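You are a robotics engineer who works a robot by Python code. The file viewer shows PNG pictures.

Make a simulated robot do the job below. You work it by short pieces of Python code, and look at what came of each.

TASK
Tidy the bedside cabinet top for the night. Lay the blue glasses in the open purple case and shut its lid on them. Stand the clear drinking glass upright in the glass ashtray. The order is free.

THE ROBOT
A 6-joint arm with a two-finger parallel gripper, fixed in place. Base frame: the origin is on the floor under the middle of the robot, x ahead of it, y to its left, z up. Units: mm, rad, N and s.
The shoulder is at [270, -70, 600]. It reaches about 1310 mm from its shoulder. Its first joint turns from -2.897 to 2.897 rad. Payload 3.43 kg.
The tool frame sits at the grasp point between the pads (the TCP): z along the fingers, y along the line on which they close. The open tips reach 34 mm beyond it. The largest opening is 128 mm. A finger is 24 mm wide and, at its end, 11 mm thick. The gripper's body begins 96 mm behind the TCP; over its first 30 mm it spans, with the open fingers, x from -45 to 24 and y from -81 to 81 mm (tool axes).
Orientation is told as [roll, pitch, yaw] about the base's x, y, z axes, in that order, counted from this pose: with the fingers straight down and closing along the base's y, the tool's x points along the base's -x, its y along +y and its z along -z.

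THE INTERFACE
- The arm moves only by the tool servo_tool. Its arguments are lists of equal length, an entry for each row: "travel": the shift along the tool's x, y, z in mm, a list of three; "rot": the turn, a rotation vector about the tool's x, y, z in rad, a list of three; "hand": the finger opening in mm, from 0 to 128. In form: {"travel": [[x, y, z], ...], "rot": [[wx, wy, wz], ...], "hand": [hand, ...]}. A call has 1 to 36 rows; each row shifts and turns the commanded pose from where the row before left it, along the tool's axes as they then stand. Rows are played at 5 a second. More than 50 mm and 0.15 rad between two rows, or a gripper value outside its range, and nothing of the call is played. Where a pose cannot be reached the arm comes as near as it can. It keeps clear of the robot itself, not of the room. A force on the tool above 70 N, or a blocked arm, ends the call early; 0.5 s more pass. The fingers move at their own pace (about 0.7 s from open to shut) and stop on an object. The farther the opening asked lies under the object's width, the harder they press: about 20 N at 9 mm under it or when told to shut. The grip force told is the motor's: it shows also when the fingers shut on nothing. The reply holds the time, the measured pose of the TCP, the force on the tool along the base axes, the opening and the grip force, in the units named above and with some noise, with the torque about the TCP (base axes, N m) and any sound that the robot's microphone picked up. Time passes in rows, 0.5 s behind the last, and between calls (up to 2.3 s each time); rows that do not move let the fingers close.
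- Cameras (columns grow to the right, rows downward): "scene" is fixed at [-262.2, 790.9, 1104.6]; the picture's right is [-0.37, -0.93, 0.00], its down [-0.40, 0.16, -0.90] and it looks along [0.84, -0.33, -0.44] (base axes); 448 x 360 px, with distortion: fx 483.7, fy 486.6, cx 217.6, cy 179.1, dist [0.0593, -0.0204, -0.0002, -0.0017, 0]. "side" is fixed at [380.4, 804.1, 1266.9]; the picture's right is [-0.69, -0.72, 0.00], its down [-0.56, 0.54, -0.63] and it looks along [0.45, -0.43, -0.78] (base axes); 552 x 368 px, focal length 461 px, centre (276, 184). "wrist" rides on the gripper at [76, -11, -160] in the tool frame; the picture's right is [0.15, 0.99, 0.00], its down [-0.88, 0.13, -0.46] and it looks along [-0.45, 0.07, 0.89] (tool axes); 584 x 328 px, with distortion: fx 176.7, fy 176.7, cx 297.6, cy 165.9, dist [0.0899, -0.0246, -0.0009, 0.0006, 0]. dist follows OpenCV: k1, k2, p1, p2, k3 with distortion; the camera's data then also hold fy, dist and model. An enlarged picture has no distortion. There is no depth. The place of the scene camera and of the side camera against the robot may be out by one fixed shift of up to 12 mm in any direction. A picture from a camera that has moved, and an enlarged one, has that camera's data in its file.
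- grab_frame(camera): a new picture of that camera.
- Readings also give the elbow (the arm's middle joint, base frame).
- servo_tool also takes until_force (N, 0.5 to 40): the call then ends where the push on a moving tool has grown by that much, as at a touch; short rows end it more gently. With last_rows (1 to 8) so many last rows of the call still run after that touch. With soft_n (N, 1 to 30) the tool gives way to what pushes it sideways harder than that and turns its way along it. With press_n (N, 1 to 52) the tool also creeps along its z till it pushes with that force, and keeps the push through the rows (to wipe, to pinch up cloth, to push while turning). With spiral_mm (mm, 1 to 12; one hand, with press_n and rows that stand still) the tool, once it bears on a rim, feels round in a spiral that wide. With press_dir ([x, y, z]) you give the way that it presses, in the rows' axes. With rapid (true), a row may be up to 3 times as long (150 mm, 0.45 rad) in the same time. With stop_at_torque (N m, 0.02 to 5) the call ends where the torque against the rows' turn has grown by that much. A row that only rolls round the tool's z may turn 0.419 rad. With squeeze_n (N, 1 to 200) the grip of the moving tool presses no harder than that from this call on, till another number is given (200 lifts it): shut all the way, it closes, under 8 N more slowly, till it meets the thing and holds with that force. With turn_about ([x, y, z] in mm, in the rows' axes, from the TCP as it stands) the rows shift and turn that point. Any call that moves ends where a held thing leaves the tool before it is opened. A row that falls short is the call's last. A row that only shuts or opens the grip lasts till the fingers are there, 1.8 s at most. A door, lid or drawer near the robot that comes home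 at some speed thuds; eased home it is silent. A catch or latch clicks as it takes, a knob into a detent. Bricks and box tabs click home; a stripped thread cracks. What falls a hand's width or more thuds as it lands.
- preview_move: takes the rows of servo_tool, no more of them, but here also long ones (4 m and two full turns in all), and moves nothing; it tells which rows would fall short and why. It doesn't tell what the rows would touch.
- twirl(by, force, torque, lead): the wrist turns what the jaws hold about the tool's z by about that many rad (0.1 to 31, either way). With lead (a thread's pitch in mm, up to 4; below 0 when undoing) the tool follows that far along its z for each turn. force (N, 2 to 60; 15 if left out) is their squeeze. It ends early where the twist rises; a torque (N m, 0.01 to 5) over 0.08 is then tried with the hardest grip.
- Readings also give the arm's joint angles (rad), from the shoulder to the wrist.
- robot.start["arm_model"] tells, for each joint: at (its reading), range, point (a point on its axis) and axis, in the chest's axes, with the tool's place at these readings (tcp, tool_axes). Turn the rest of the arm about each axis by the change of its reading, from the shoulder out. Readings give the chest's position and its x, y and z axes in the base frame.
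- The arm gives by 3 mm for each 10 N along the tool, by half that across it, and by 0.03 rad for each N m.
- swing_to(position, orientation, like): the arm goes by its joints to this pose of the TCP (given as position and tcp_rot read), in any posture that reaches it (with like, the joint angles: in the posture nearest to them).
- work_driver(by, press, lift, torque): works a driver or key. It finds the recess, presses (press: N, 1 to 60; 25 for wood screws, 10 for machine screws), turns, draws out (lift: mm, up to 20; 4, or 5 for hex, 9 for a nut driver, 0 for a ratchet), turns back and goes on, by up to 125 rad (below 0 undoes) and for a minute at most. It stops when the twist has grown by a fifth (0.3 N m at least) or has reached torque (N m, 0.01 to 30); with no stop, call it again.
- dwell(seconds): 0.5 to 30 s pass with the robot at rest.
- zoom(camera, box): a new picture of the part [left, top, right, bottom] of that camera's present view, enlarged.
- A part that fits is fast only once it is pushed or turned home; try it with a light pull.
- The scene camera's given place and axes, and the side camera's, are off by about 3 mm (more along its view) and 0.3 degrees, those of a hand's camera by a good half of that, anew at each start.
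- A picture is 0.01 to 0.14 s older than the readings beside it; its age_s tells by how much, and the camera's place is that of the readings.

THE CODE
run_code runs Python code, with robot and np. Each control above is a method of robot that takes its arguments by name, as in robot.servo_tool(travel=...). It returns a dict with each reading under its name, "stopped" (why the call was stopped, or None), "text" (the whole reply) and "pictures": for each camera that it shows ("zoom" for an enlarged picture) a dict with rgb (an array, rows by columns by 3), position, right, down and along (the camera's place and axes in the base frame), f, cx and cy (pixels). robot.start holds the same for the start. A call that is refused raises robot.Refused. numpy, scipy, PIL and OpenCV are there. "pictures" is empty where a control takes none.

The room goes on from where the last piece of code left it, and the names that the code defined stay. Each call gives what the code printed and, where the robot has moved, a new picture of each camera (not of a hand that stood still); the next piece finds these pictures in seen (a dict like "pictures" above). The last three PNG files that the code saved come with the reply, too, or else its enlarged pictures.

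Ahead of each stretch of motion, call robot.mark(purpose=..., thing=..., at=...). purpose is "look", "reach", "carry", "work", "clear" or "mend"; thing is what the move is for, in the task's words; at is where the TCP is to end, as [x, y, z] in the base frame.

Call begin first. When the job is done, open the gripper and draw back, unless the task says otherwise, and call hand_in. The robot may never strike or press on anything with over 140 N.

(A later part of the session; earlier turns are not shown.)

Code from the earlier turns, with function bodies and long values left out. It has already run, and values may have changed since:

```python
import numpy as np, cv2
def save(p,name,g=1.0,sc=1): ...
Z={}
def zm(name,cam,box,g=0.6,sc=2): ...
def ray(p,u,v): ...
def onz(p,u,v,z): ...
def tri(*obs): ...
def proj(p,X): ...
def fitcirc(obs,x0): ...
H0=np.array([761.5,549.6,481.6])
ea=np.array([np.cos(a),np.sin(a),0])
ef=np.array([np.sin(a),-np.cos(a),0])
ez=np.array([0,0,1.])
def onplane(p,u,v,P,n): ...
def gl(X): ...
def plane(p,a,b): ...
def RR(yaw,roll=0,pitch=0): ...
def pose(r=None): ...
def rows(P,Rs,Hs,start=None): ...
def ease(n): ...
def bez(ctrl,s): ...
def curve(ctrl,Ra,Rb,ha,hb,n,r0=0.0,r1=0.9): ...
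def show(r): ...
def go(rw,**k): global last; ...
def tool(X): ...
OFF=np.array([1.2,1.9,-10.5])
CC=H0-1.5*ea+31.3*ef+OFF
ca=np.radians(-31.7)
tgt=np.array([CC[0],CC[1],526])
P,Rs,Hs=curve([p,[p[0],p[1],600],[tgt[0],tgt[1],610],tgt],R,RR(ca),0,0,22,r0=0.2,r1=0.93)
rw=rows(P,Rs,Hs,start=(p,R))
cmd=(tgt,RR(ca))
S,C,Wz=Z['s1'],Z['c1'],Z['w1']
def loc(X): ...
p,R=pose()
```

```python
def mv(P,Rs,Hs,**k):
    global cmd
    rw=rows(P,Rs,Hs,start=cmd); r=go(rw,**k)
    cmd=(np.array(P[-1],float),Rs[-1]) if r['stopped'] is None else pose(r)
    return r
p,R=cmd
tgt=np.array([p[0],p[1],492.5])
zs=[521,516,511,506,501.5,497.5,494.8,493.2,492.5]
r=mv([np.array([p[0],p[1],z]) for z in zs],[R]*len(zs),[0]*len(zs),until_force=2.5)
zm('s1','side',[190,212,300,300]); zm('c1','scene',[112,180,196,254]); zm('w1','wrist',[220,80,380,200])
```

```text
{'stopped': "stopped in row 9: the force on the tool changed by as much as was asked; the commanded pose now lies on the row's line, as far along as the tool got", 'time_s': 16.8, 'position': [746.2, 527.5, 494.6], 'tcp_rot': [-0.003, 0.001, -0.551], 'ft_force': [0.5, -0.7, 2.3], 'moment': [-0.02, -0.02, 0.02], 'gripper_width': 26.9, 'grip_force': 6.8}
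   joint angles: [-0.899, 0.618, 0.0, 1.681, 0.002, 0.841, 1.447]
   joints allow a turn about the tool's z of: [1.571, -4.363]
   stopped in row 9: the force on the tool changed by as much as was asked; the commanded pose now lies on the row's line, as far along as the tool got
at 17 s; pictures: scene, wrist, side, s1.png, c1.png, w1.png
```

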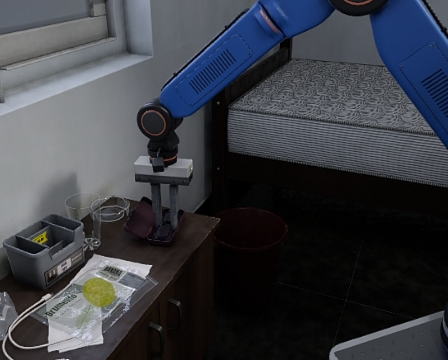

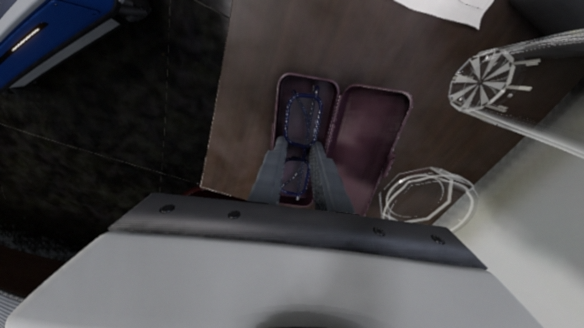

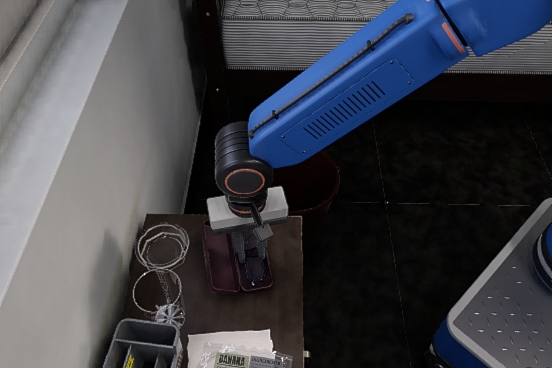

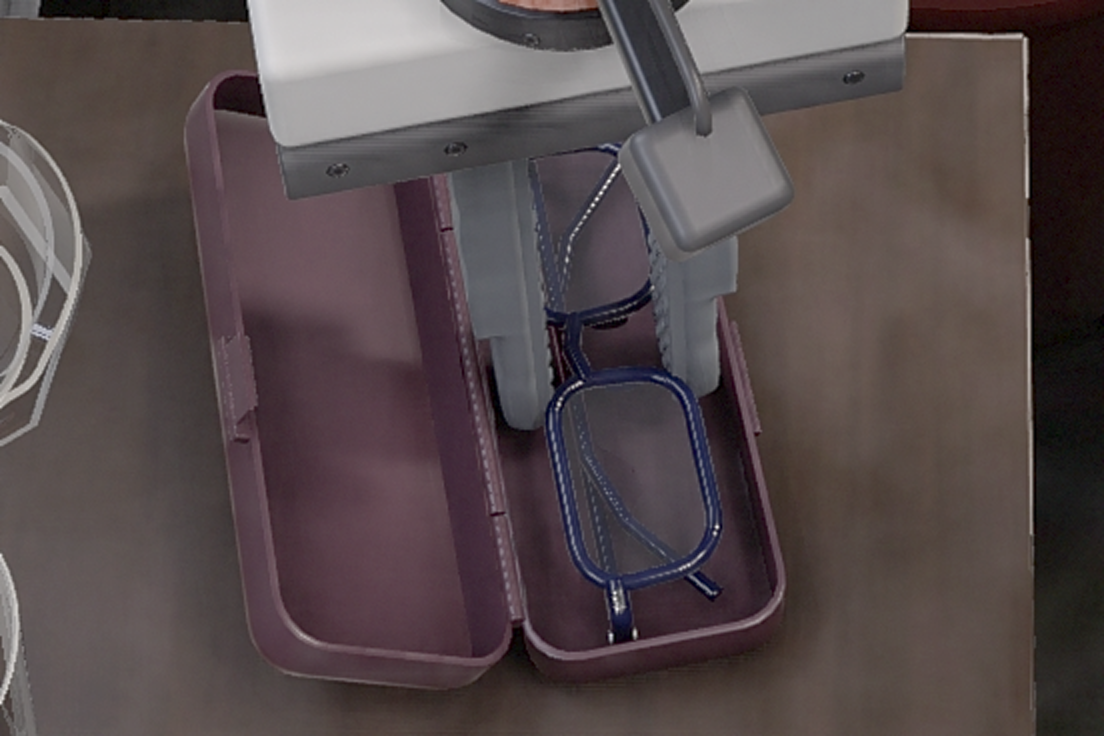

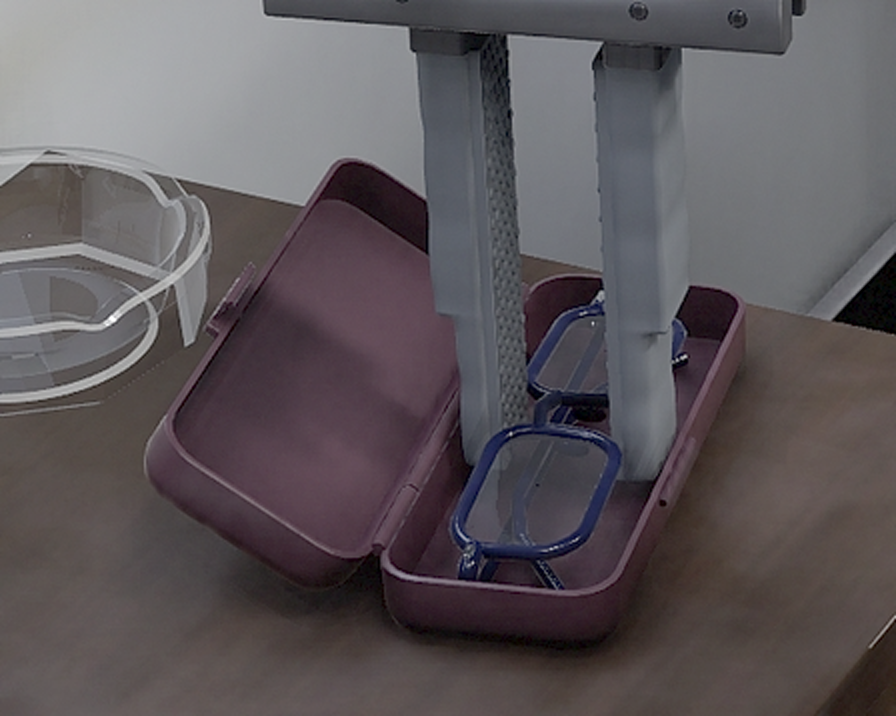

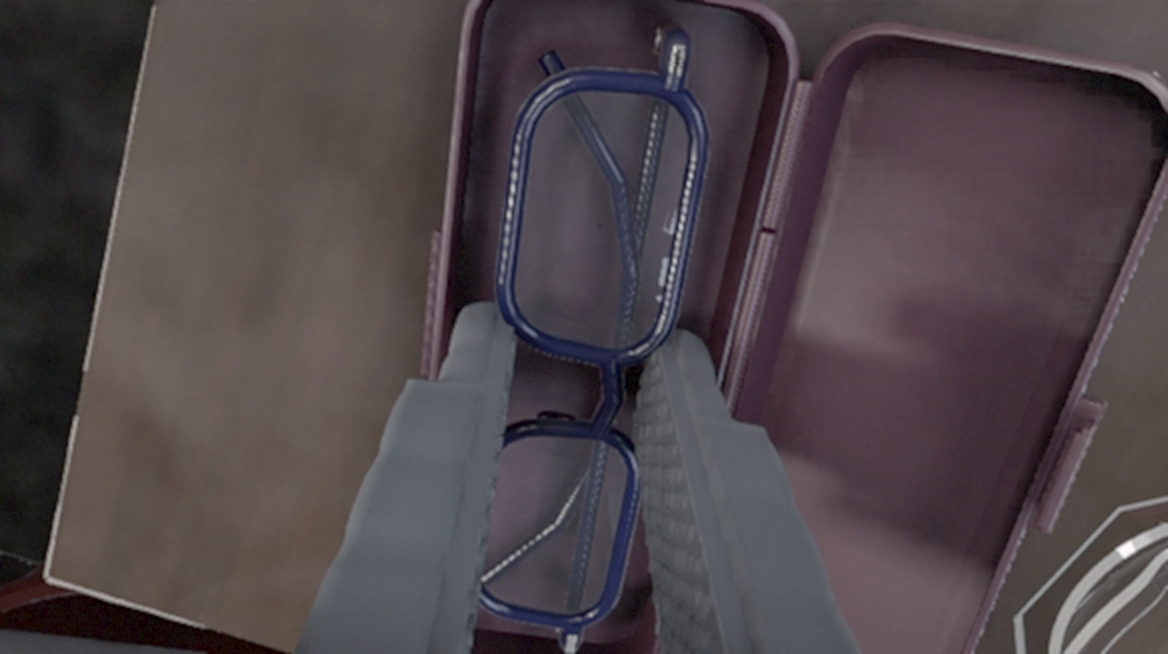

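```python
S,C=Z['s_case'],Z['c_case']
def ray2d(p,u,v):
    o,d=ray(p,u,v); o=o-H0
    o2=np.array([o@ef,o[2]]); d2=np.array([d@ef,d[2]]); d2/=np.linalg.norm(d2); return o2,d2
for uv in ((188,150),(212,330),(248,620)):
    o,d=ray2d(S,*uv); print('silhouette at z=20',(o+d*(20-o[1])/d[1]).round(1),d.round(2))
th=np.radians(146); el=ef*np.cos(th)+ez*np.sin(th); et=-ef*np.sin(th)+ez*np.cos(th)
def lidc(X): X=X-H0; return np.array([X@ea,X@el,X@et]).round(1)
print('inner floor far',lidc(tri((S,222,112),(C,318,146))[0]))
for uv in ((160,497),(220,535),(280,570)): print('near end lower silhouette',lidc(onplane(C,*uv,H0-76*ea,ea)))
Ht=H0+OFF
Wd=80.; EA=-8.
def Rt(al):
    z=np.sin(al)*ef-np.cos(al)*ez; y=-np.cos(al)*ef-np.sin(al)*ez
    return np.stack([np.cross(y,z),y,z],1)
def tcpT(T,al,w=Wd,e=EA):
    R=Rt(al); return Ht+e*ea+T[0]*ef+T[1]*ez-R@np.array([0,w/2,34]),R
def rot2(th,v): return np.array([v[0]*np.cos(th)-v[1]*np.sin(th),v[0]*np.sin(th)+v[1]*np.cos(th)])
def Tcontact(thd,ald,depth):
    th,al=np.radians([thd,ald]); c=rot2(th,(57.5,14)); n=np.array([np.cos(al),np.sin(al)]); d=np.array([np.sin(al),-np.cos(al)])
    return c-4*n+depth*d
for a in ((146,20,15),(130,17,14),(115,12,13),(100,5,12),(90,0,11)): print(a,Tcontact(*a).round(1))
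print(Rt(0).round(3),RR(ca).round(3))
```

```text
silhouette at z=20 [-57.5  20. ] [-0.05 -1.  ]
silhouette at z=20 [-57.3  20. ] [-0.05 -1.  ]
silhouette at z=20 [-57.5  20. ] [-0.05 -1.  ]
inner floor far [65.1 54.6  8.9]
near end lower silhouette [-76.   41.9  16.3]
near end lower silhouette [-76.   26.3  16. ]
near end lower silhouette [-76.   11.   14.9]
(146, 20, 15) [-54.1   5.1]
(130, 17, 14) [-47.4  20.5]
(115, 12, 13) [-38.2  32.6]
(100, 5, 12) [-26.7  41.9]
(90, 0, 11) [-18.   46.5]
[[-0.85   0.527 -0.   ]
 [ 0.527  0.85  -0.   ]
 [ 0.    -0.    -1.   ]] [[-0.851  0.525  0.   ]
 [ 0.525  0.851  0.   ]
 [ 0.     0.    -1.   ]]
at 17 s; pictures: none, as the robot has not moved
```

```python
def Tcontact(thd,ald,depth):
    th,al=np.radians([thd,ald]); c=rot2(th,(55.5,11)); n=np.array([np.cos(al),np.sin(al)]); d=np.array([np.sin(al),-np.cos(al)])
    return c-5*n+depth*d
p0=np.array([CC[0],CC[1],494.0]); Rc=RR(ca); cmd=(p0,Rc)
robot.mark(purpose='clear',thing='blue glasses in the purple case',at=[float(p0[0]),float(p0[1]),528.])
zs=[494,494,494,494,497,504,515,528]
r=mv([np.array([p0[0],p0[1],z])+0.4*ef for z in zs],[Rc]*len(zs),[32]*len(zs))
zm('s1','side',[190,212,300,300]); zm('c1','scene',[112,180,196,254])
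# plan of the swing behind the lid
p,R=cmd
T0=np.array([(p-Ht)@ef-Wd/2,p[2]-34-Ht[2]]); e0=(p-Ht)@ea; print(T0,e0)
n=14; ctrl=[[*T0,0],[T0[0]-5,85,0],[-90,95,0],[-64,11,0]]
Tp,_,_=curve(ctrl,R,R,0,0,n)
t=np.clip(np.arange(1,n+1)/n/0.85,0,1); t=t*t*(3-2*t)
plan=[tcpT(T[:2],np.radians(20)*s,e=e0+(EA-e0)*s) for T,s in zip(Tp,t)]
print(np.round(Tp)[:,:2].tolist())
Pn=[a for a,b in plan];Rn=[b for a,b in plan];Hn=[min(80,32+16*(i+1)) for i in range(n)]
rw=rows(Pn,Rn,Hn,start=cmd); print(np.max(np.linalg.norm(rw['travel'],axis=1)),robot.preview_move(**rw)['text'])
```

```text
{'stopped': None, 'time_s': 19.1, 'position': [745.1, 526.6, 528.4], 'tcp_rot': [-0.002, 0.002, -0.548], 'ft_force': [0.7, -1.0, -2.0], 'moment': [-0.02, 0.01, -0.01], 'gripper_width': 31.2, 'grip_force': 0.1}
   joint angles: [-0.899, 0.583, 0.0, 1.665, 0.002, 0.895, 1.447]
   joints allow a turn about the tool's z of: [1.571, -4.363]
[-8.3 22.9] -1.4999999999999896
[[-8.0, 25.0], [-9.0, 30.0], [-11.0, 39.0], [-16.0, 49.0], [-23.0, 60.0], [-35.0, 69.0], [-50.0, 72.0], [-63.0, 64.0], [-69.0, 51.0], [-69.0, 38.0], [-68.0, 27.0], [-66.0, 18.0], [-65.0, 13.0], [-64.0, 11.0]]
17.252174901922718 every row is in reach
at 19 s; pictures: scene, wrist, side, s1.png, c1.png
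```

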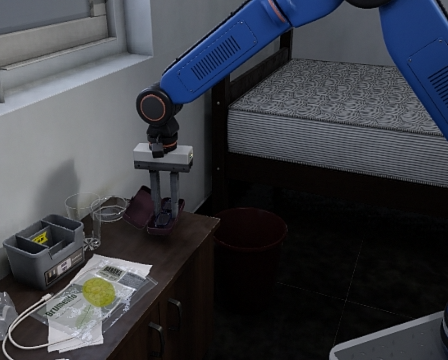

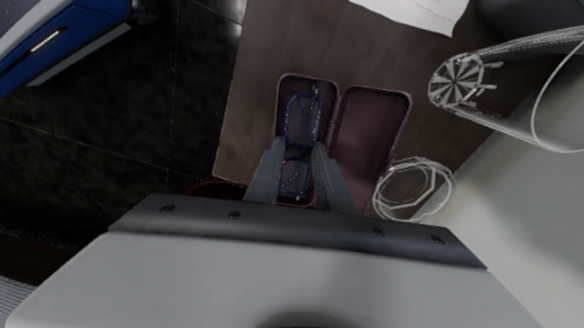

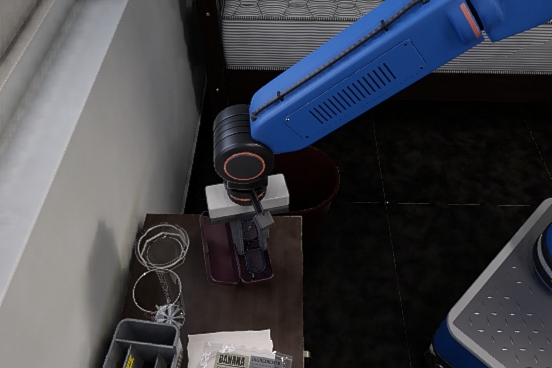

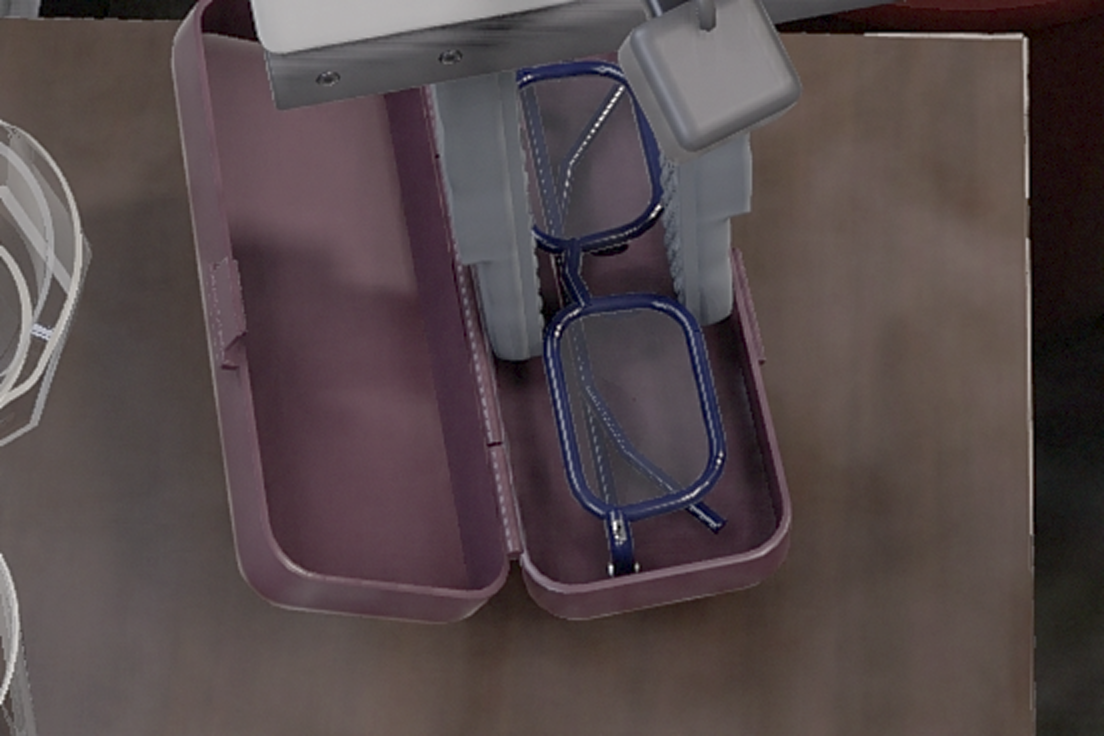

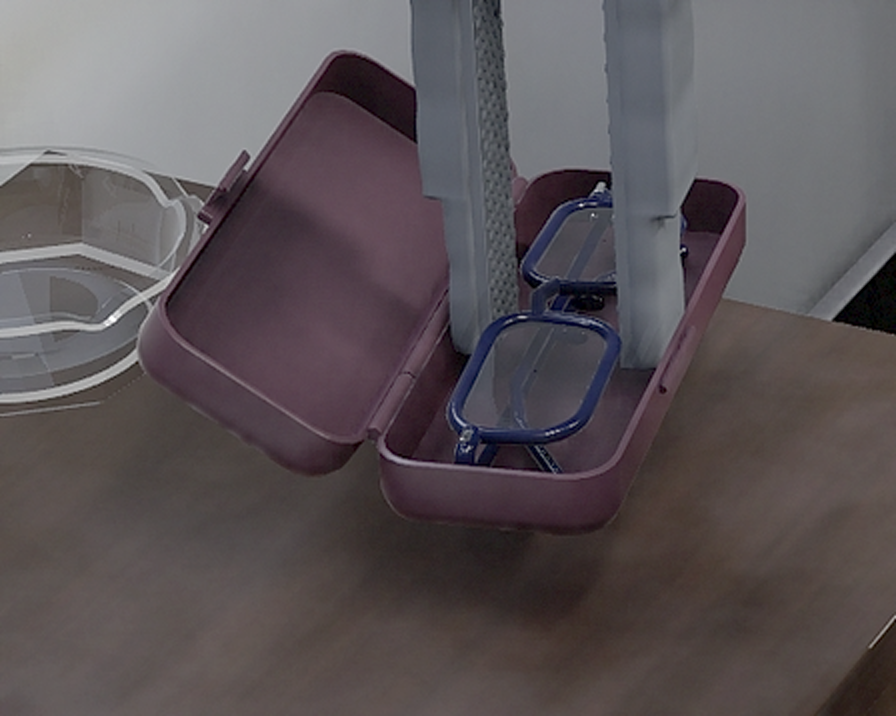

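```python
p,R=cmd
robot.mark(purpose='mend',thing='purple case back down on the cabinet',at=[float(p[0]),float(p[1]),493.5])
zs=[523,518,513,508,503,499,496,494.2,493.2]
r=mv([np.array([p[0],p[1],z]) for z in zs],[R]*len(zs),[32]*len(zs),until_force=3.5)
cmd=(np.array([p[0],p[1],cmd[0][2]]),R)
r=mv([cmd[0]]*4,[R]*4,[29.3]*4)
zm('s1','side',[190,212,300,300]); zm('c1','scene',[112,180,196,254]); zm('w1','wrist',[260,120,340,175])
```

```text
{'stopped': None, 'time_s': 21.1, 'position': [745.6, 524.3, 496.1], 'tcp_rot': [-0.001, 0.003, -0.551], 'ft_force': [-0.9, 0.5, 3.1], 'moment': [0.01, 0.06, 0.04], 'gripper_width': 31.2, 'grip_force': 0.0}
   joint angles: [-0.895, 0.616, 0.0, 1.686, 0.002, 0.841, 1.443]
   joints allow a turn about the tool's z of: [1.571, -4.363]
{'stopped': None, 'time_s': 22.4, 'position': [745.9, 525.6, 493.8], 'tcp_rot': [-0.005, 0.001, -0.55], 'ft_force': [-0.2, -1.1, 0.9], 'moment': [-0.01, -0.02, 0.01], 'gripper_width': 29.5, 'grip_force': 0.0}
   mean force: [0.2, -0.13, 1.13]
   joint angles: [-0.897, 0.618, 0.0, 1.684, 0.002, 0.841, 1.443]
   joints allow a turn about the tool's z of: [1.571, -4.363]
at 22 s; pictures: scene, wrist, side, s1.png, c1.png, w1.png
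```

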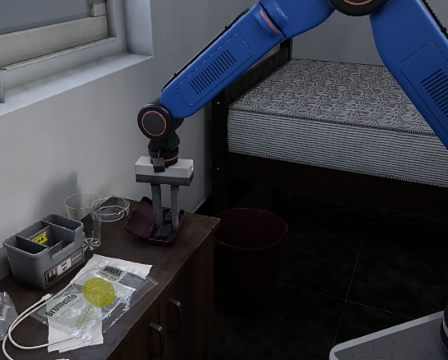

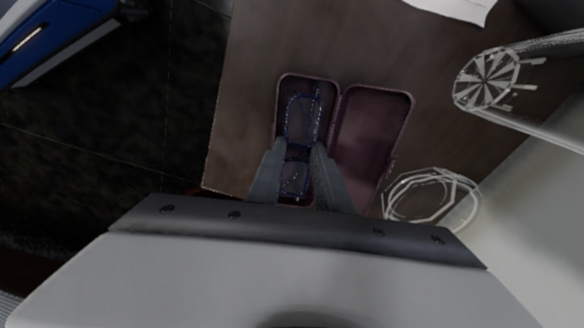

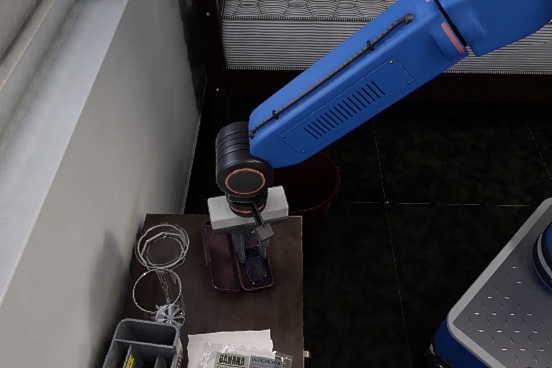

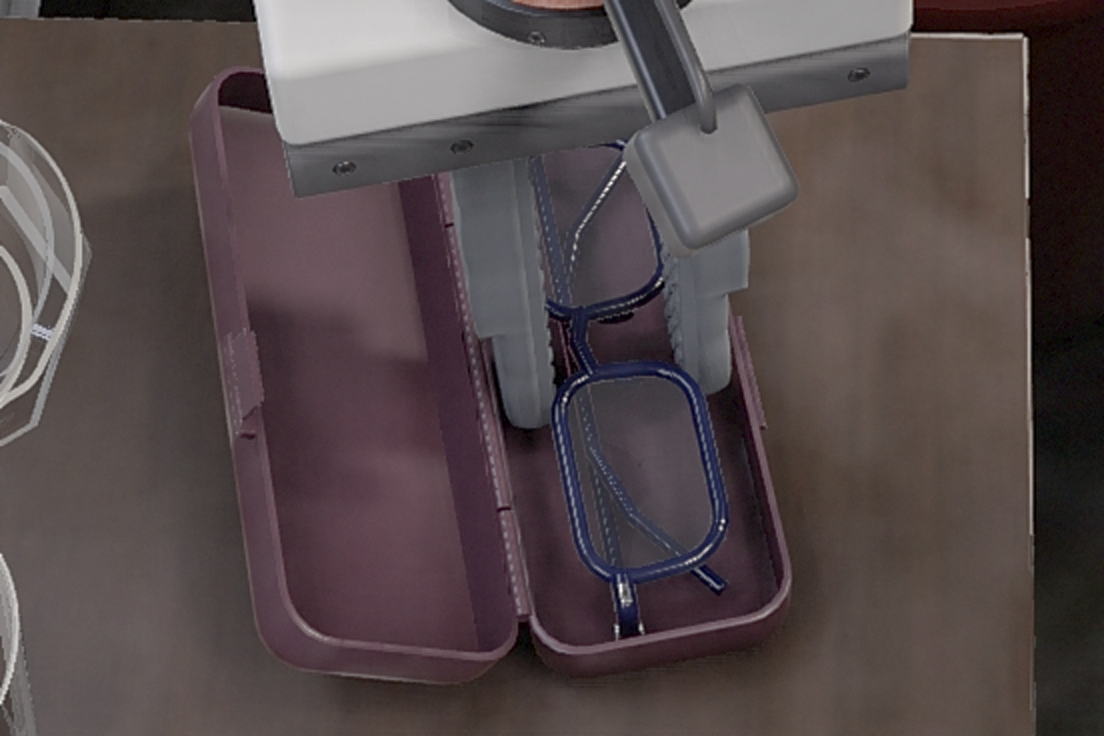

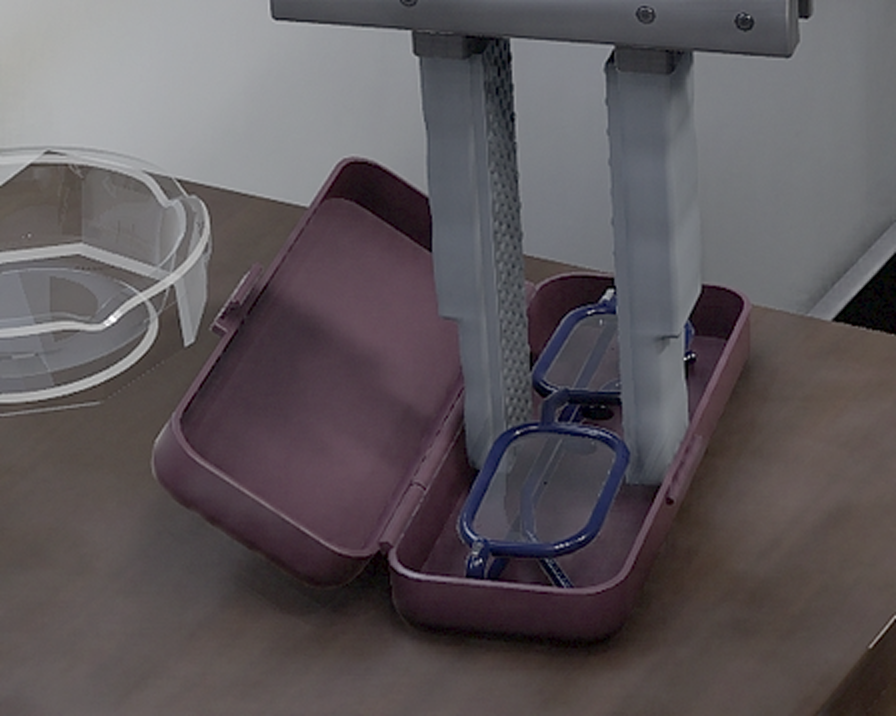

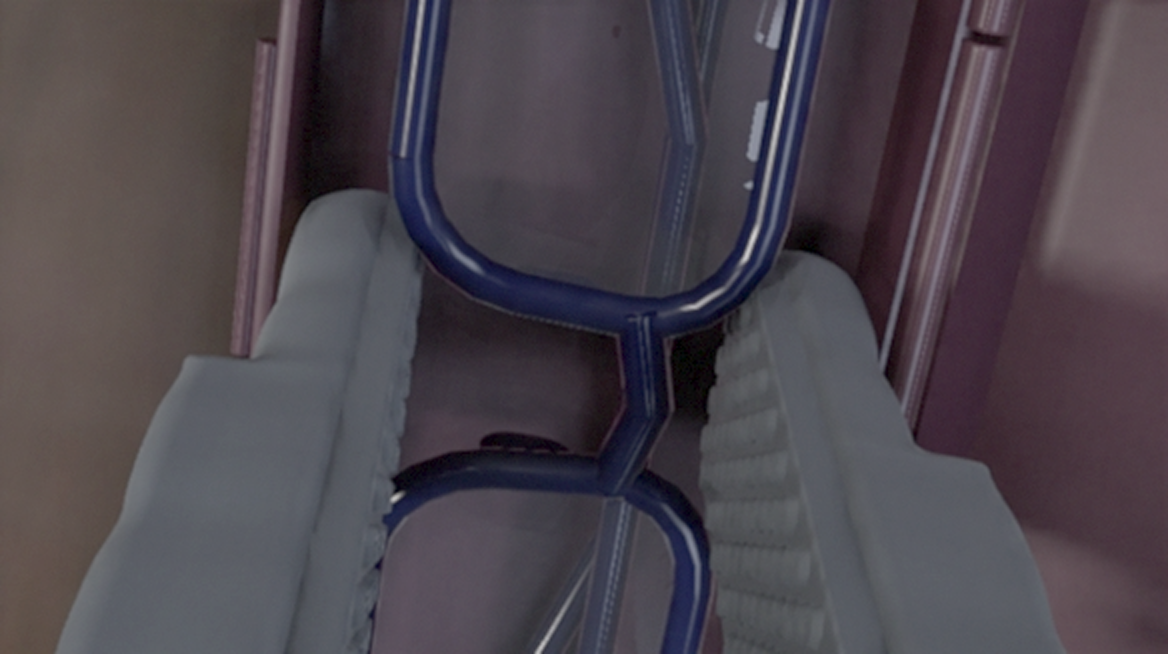

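```python
p,R=cmd
robot.mark(purpose='clear',thing='blue glasses in the purple case',at=[float(p[0]),float(p[1]),500.])
zs=[495,497.5,500,500,500]
r=mv([np.array([p[0],p[1],z]) for z in zs],[R]*len(zs),[29.3]*len(zs))
zm('s2','side',[190,212,300,300]); zm('c2','scene',[112,180,196,254]); zm('w2','wrist',[260,120,340,175])
```

```text
{'stopped': None, 'time_s': 23.5, 'position': [745.2, 525.6, 500.3], 'tcp_rot': [-0.003, 0.001, -0.55], 'ft_force': [0.1, 0.0, 0.2], 'moment': [0.02, 0.0, 0.0], 'gripper_width': 29.5, 'grip_force': 0.1}
   mean force: [-0.07, -0.1, -0.06]
   joint angles: [-0.897, 0.613, 0.0, 1.679, 0.002, 0.853, 1.445]
   joints allow a turn about the tool's z of: [1.571, -4.363]
at 24 s; pictures: scene, wrist, side, s2.png, c2.png, w2.png
```

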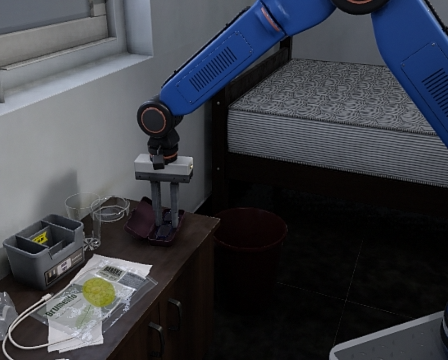

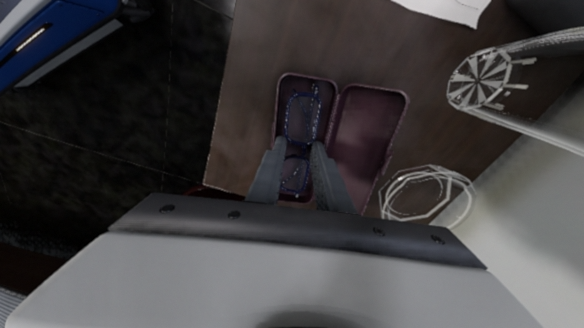

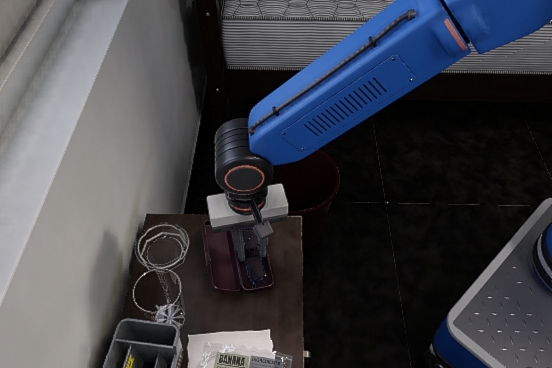

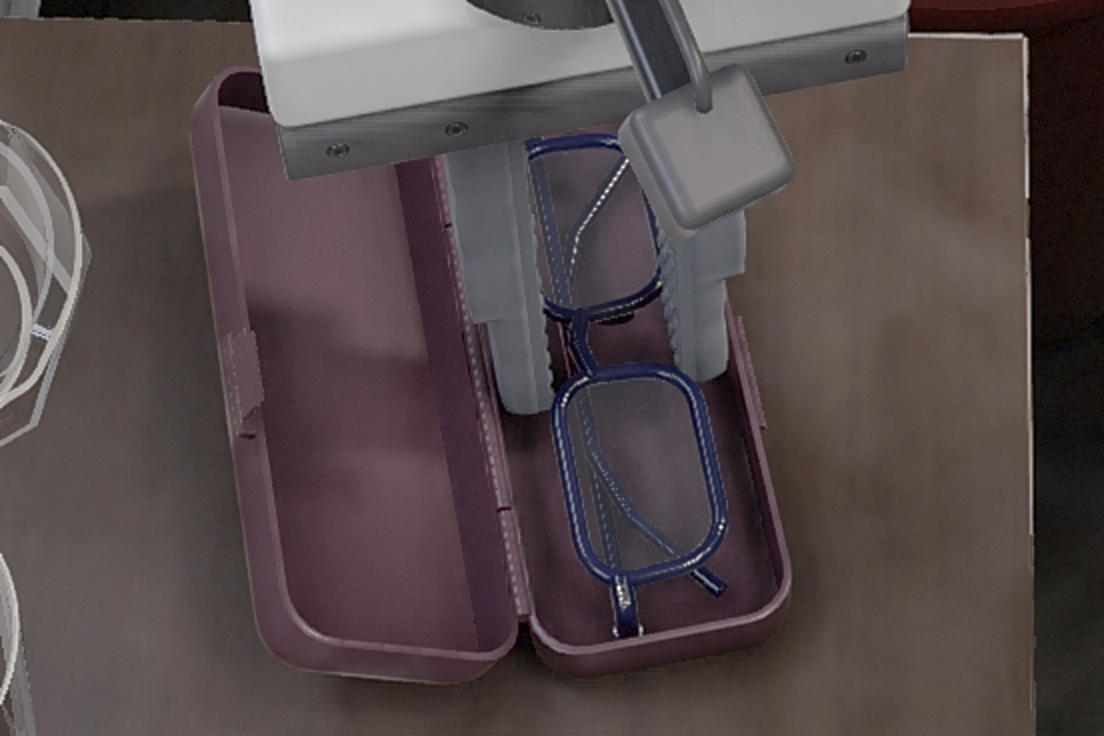

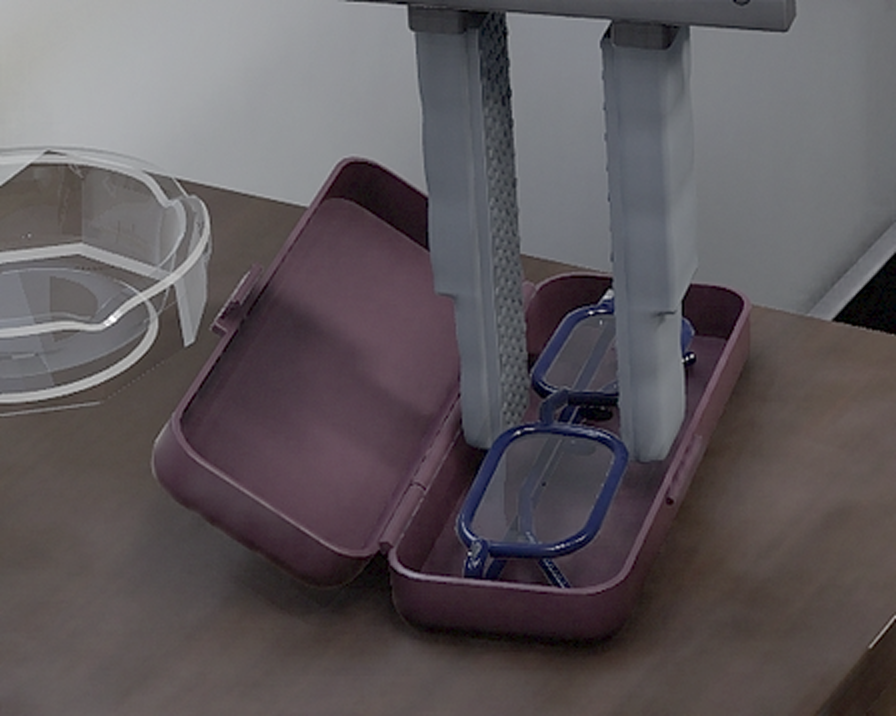

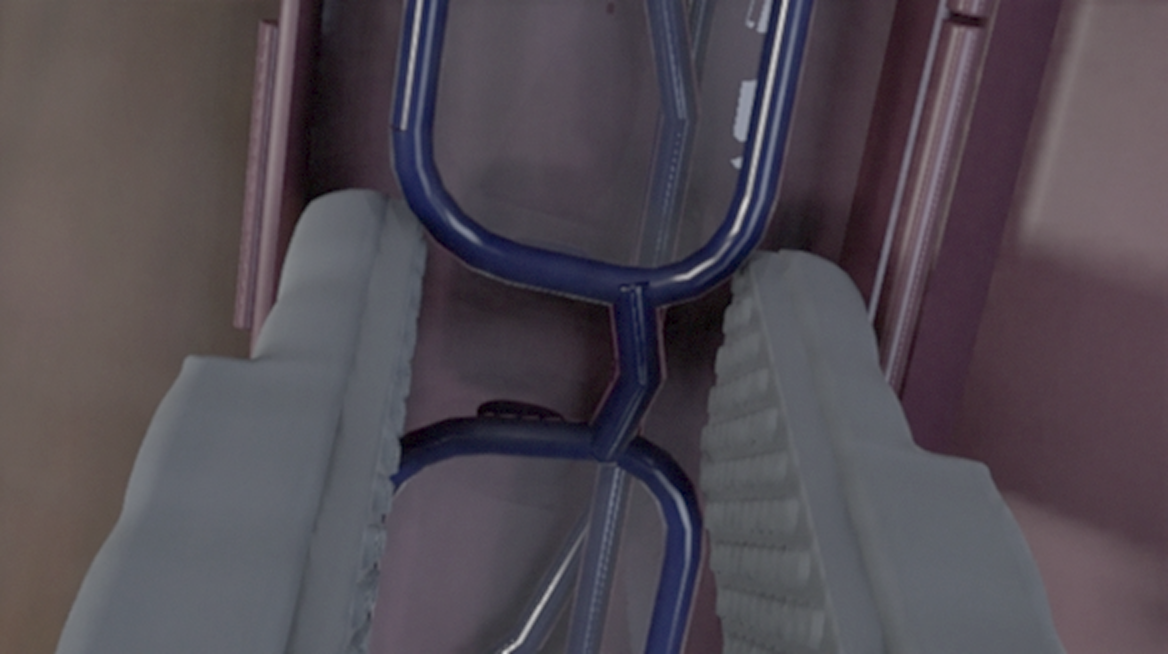

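```python
S,C=Z['s2'],Z['c2']
print('knuckle',tri((S,504,509),(C,415,486)),'was [729,569.7,481.6]')
Ht=H0+OFF+1.4*ef+0.7*ea
p,R=cmd
P0=[np.array([p[0],p[1],z]) for z in (503,509,517,526)]
p=P0[-1]
T0=np.array([(p-Ht)@ef-Wd/2,p[2]-34-Ht[2]]); e0=(p-Ht)@ea
Tp=[(T0[0],32),(-11,44),(-17,56),(-27,66),(-40,71),(-53,69),(-64,60),(-69,48),(-69.5,36),(-68,25),(-66,17),(-64,12),(-63,10)]
n=len(Tp)
t=np.clip(np.arange(1,n+1)/n/0.85,0,1); t=t*t*(3-2*t)
plan=[tcpT(T,np.radians(20)*s,e=e0+(EA-e0)*s) for T,s in zip(Tp,t)]
Pn=P0+[a for a,b in plan];Rn=[R]*4+[b for a,b in plan];Hn=[29.3]*4+[min(80,30+17*(i+1)) for i in range(n)]
robot.mark(purpose='reach',thing='lid of the purple case',at=Pn[-1].round(1).tolist())
r=mv(Pn,Rn,Hn); print(Pn[-1])
zm('s2','side',[170,212,300,310]); zm('c2','scene',[100,170,196,254]); zm('w2','wrist',[240,60,440,220])
```

```text
knuckle (array([728.7, 568.5, 482.1]), [0.2, 0.2]) was [729,569.7,481.6]
{'stopped': None, 'time_s': 27.3, 'position': [777.0, 587.3, 528.5], 'tcp_rot': [-0.345, 0.004, -0.551], 'ft_force': [0.2, 0.2, 0.8], 'moment': [-0.01, 0.01, 0.01], 'gripper_width': 80.0, 'grip_force': 0.0}
   joint angles: [-0.923, 0.841, 0.0, 1.199, -0.03, 1.443, 1.484]
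   joints allow a turn about the tool's z of: [1.396, -4.363]
[775.27700433 585.63778582 526.73035484]
at 27 s; pictures: scene, wrist, side, s2.png, c2.png, w2.png
```

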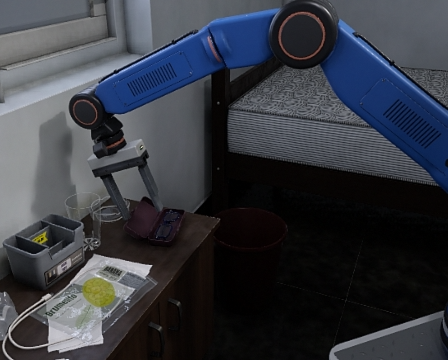

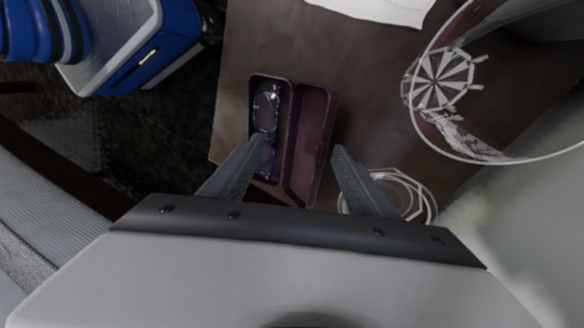

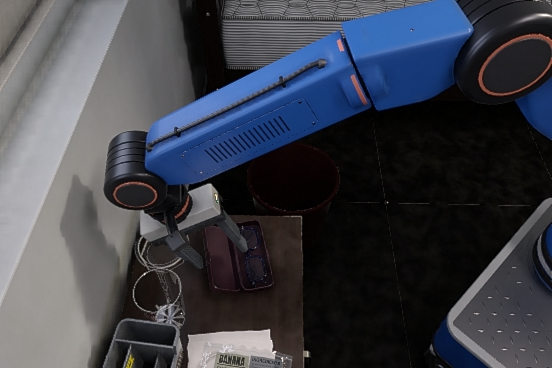

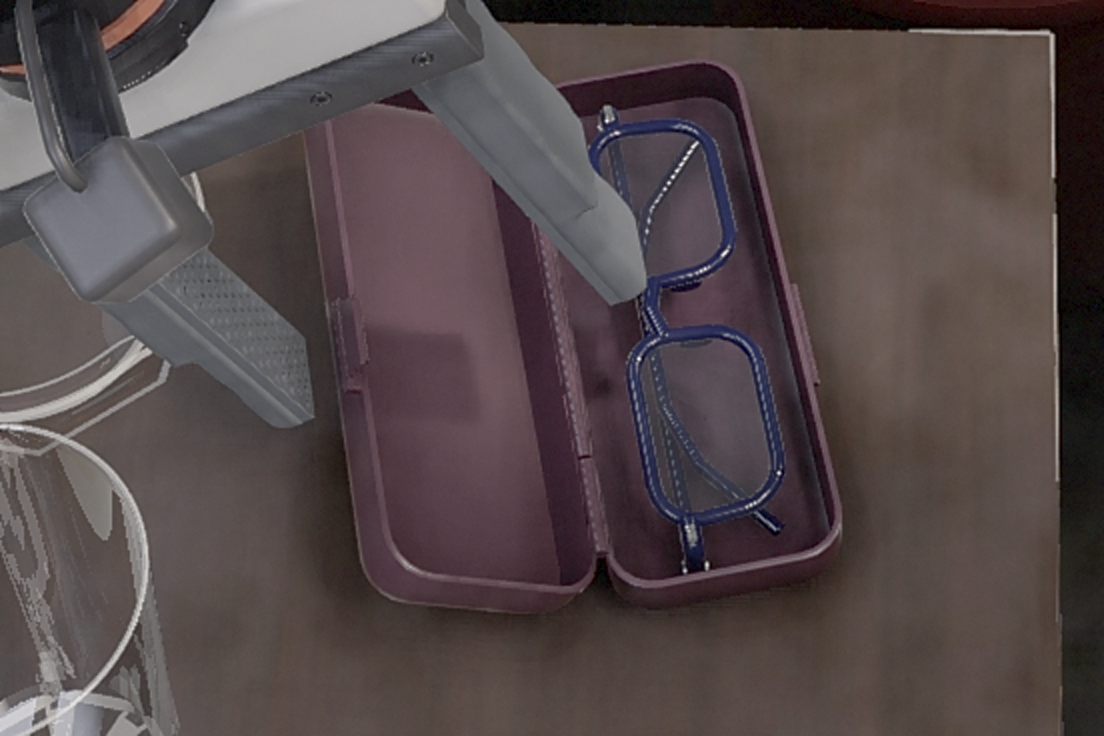

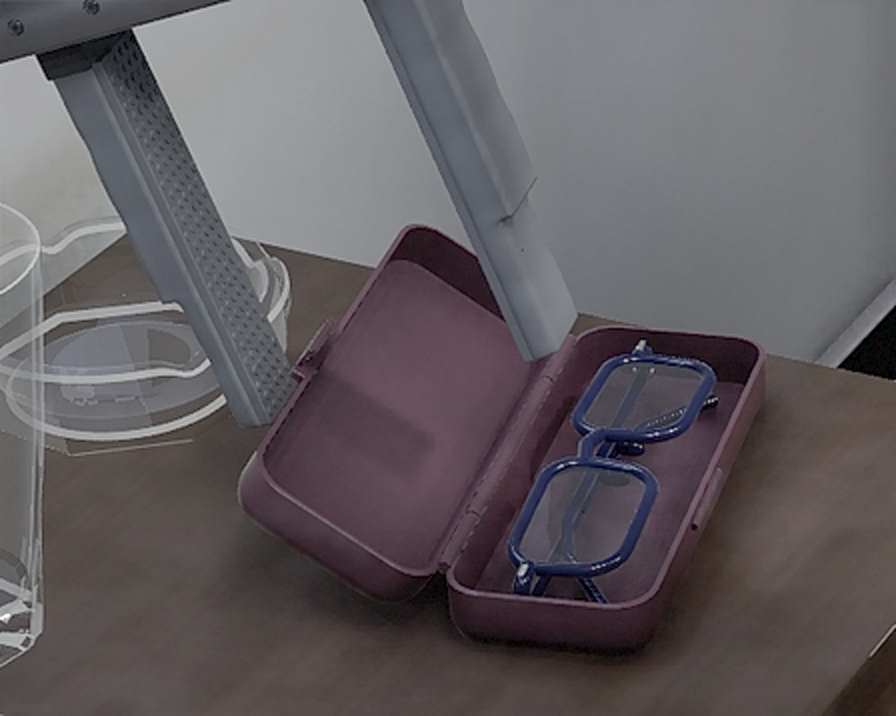

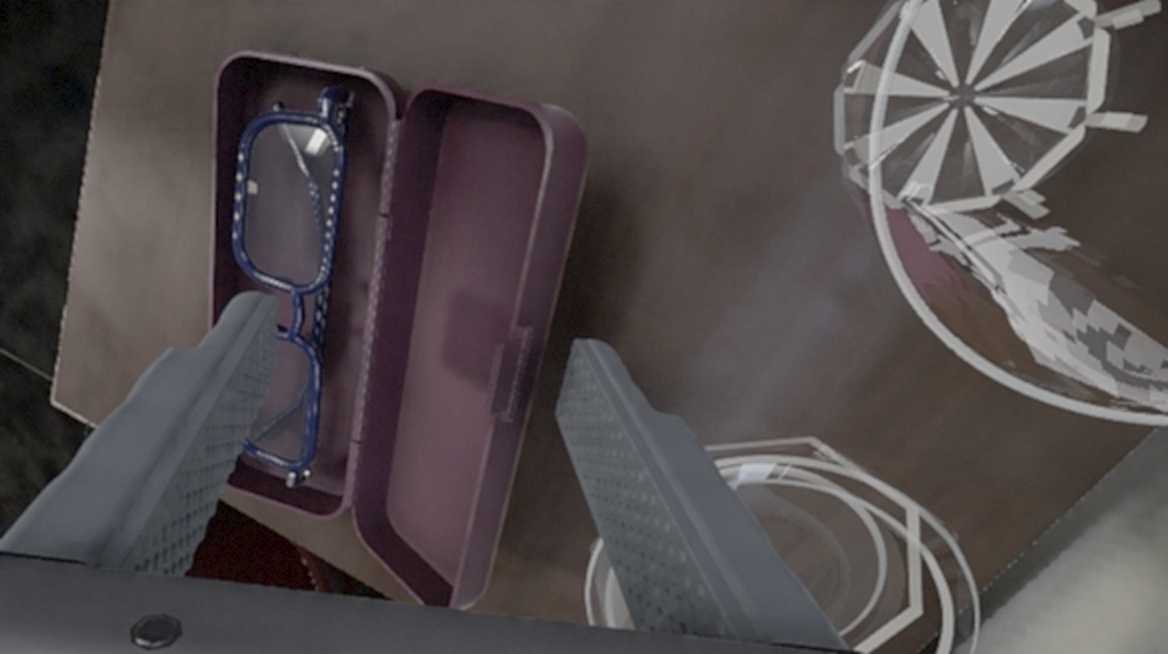

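```python
seq=[((-59,7.5),20),((-54.5,6.5),20)]
for th,al,dp in ((144,20,15),(139,19,14.5),(133,18,14),(126,16,13.5),(119,14,13),(112,11,12.5),(105,8,12),(99,5,11.5),(94,2,11),(90,0,10.5)):
    seq.append((Tcontact(th,al,dp),al))
plan=[tcpT(T,np.radians(al)) for T,al in seq]
print([np.round(T,1).tolist() for T,al in seq])
end=tcpT((53,15),0)[0]
robot.mark(purpose='work',thing='shut the lid of the purple case',at=end.round(1).tolist())
r=mv([a for a,b in plan],[b for a,b in plan],[80]*len(plan))
zm('s2','side',[180,212,300,310]); zm('c2','scene',[112,180,196,254]); zm('w2','wrist',[240,60,440,220])
```

```text
[[-59.0, 7.5], [-54.5, 6.5], [-50.9, 7.9], [-49.1, 12.8], [-46.3, 18.2], [-42.6, 24.1], [-38.2, 29.4], [-33.5, 34.1], [-28.3, 38.2], [-23.5, 41.2], [-19.5, 43.4], [-16.0, 45.0]]
{'stopped': None, 'time_s': 30.3, 'position': [744.2, 534.7, 551.4], 'tcp_rot': [0.004, -0.001, -0.55], 'ft_force': [-1.3, 0.1, 0.2], 'moment': [0.07, 0.03, 0.0], 'gripper_width': 80.0, 'grip_force': 0.1}
   joint angles: [-0.906, 0.569, 0.0, 1.639, 0.0, 0.929, 1.457]
   joints allow a turn about the tool's z of: [1.396, -4.363]
at 30 s; pictures: scene, wrist, side, s2.png, c2.png, w2.png
```

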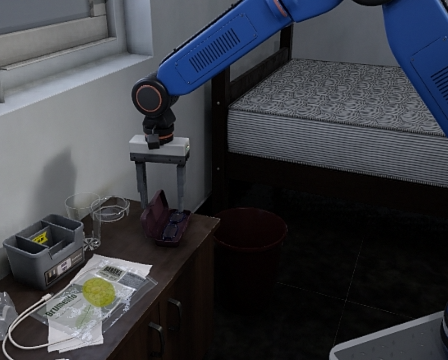

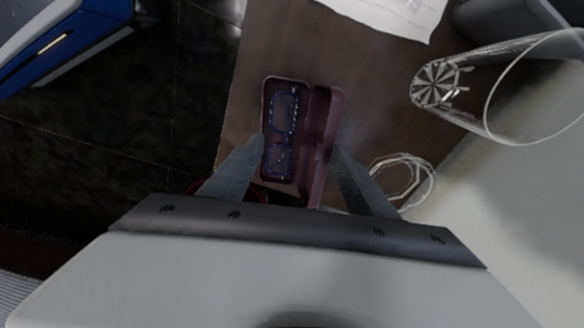

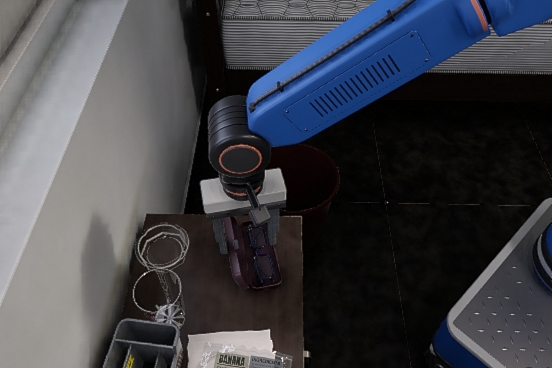

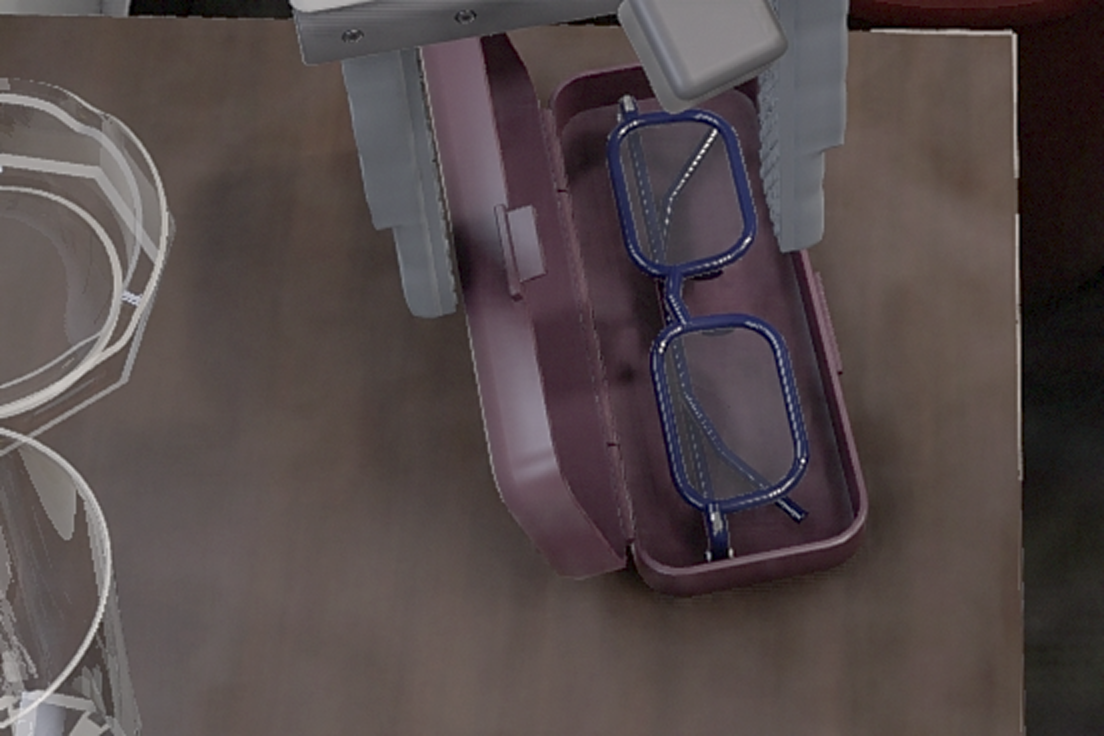

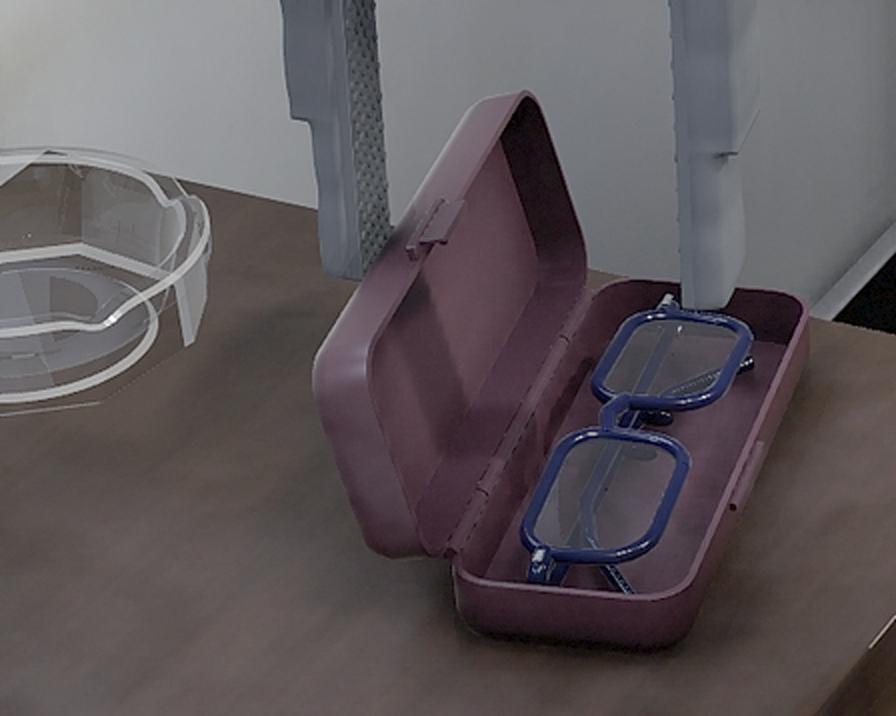

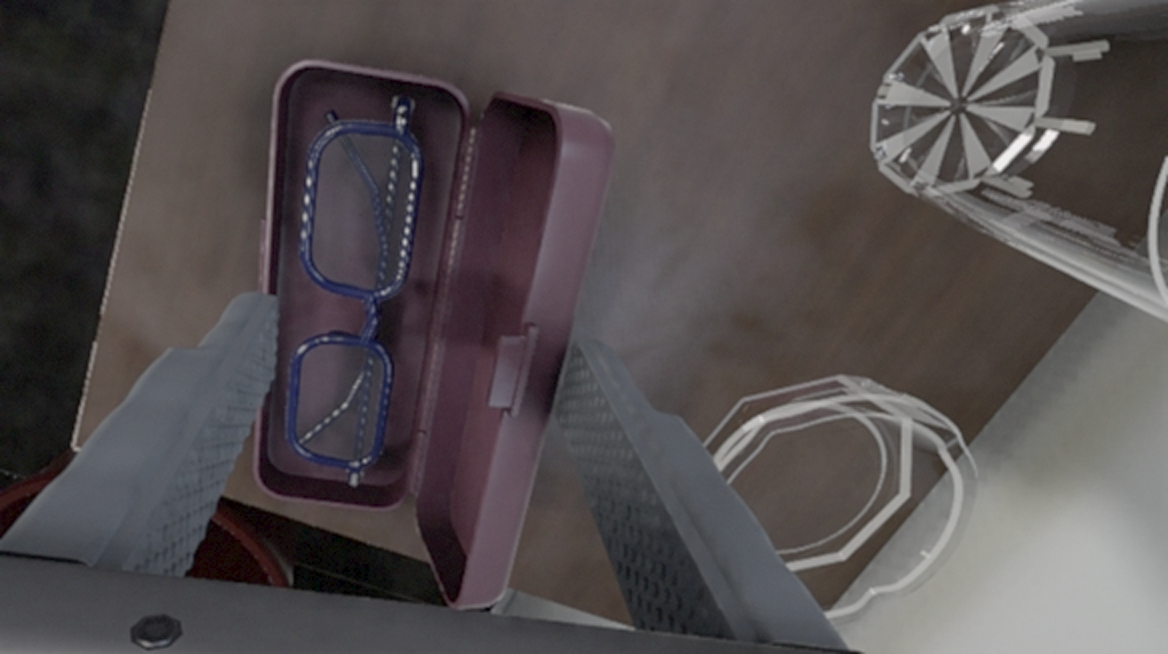

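```python
S,C,Wz=Z['s2'],Z['c2'],Z['w2']
for n,a,b in (('hinge near end',(630,543),(449,555)),('knuckle1',(614,444),(483,491)),('knuckle2',(562,190),(568,337)),('catch near',(840,373),(735,509)),('catch far',(817,273),(762,443)),('tab bar near',(516,297),(412,255)),('tab bar far',(499,206),(441,200)),('tongue near',(544,275),(446,240)),('tongue far',(533,206),(464,201)),('rear tip inner near',(455,313),(358,279))):
    X,e=tri((S,*a),(C,*b)); print(n,loc(X),e)
print('before: hinge near',loc([706.1,584,480.8]),'k1',loc([729,569.7,481.6]),'k2',loc([794.3,529.3,481.9]),'catch',loc([705.2,511.2,477.4]),'tab bar near',loc([767.1,608.9,514.9]))
for uv in ((430,130),(470,350),(492,470)):
    o,d=ray2d(S,*uv); print('silhouette at z=48',(o+d*(48-o[1])/d[1]).round(1))
print('cabinet front edge',[loc(onz(S,u,v,463)).tolist() for u,v in ((1016,34),(1022,400))])
```

```text
hinge near end [-64.6  17.9 480.5] [0.2, 0.2]
knuckle1 [-37.7  18.7 482.3] [0.3, 0.3]
knuckle2 [ 40.2  18.3 481.6] [1.0, 1.0]
catch near [-26.1  79.6 476.3] [0.6, 0.6]
catch far [  3.3  79.6 477.9] [0.6, 0.6]
tab bar near [-2.490e+01 -2.000e-01  5.403e+02] [0.6, 0.6]
tab bar far [ 1.000e-01 -3.000e-01  5.422e+02] [0.7, 0.7]
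tongue near [-22.    7.5 543.5] [0.9, 0.9]
tongue far [ -3.5   7.3 544.8] [0.2, 0.2]
rear tip inner near [-20.4 -15.6 529.8] [0.0, 0.0]
before: hinge near [-65.2  -0.  480.8] k1 [-38.2   0.  481.6] k2 [ 38.6  -0.  481.9] catch [-27.6  62.3 477.4] tab bar near [-26.5 -53.3 514.9]
silhouette at z=48 [-14.5  48. ]
silhouette at z=48 [-13.5  48. ]
silhouette at z=48 [-13.  48.]
cabinet front edge [[76.1, 151.5, 463.0], [-36.7, 125.4, 463.0]]
at 30 s; pictures: none, as the robot has not moved
```

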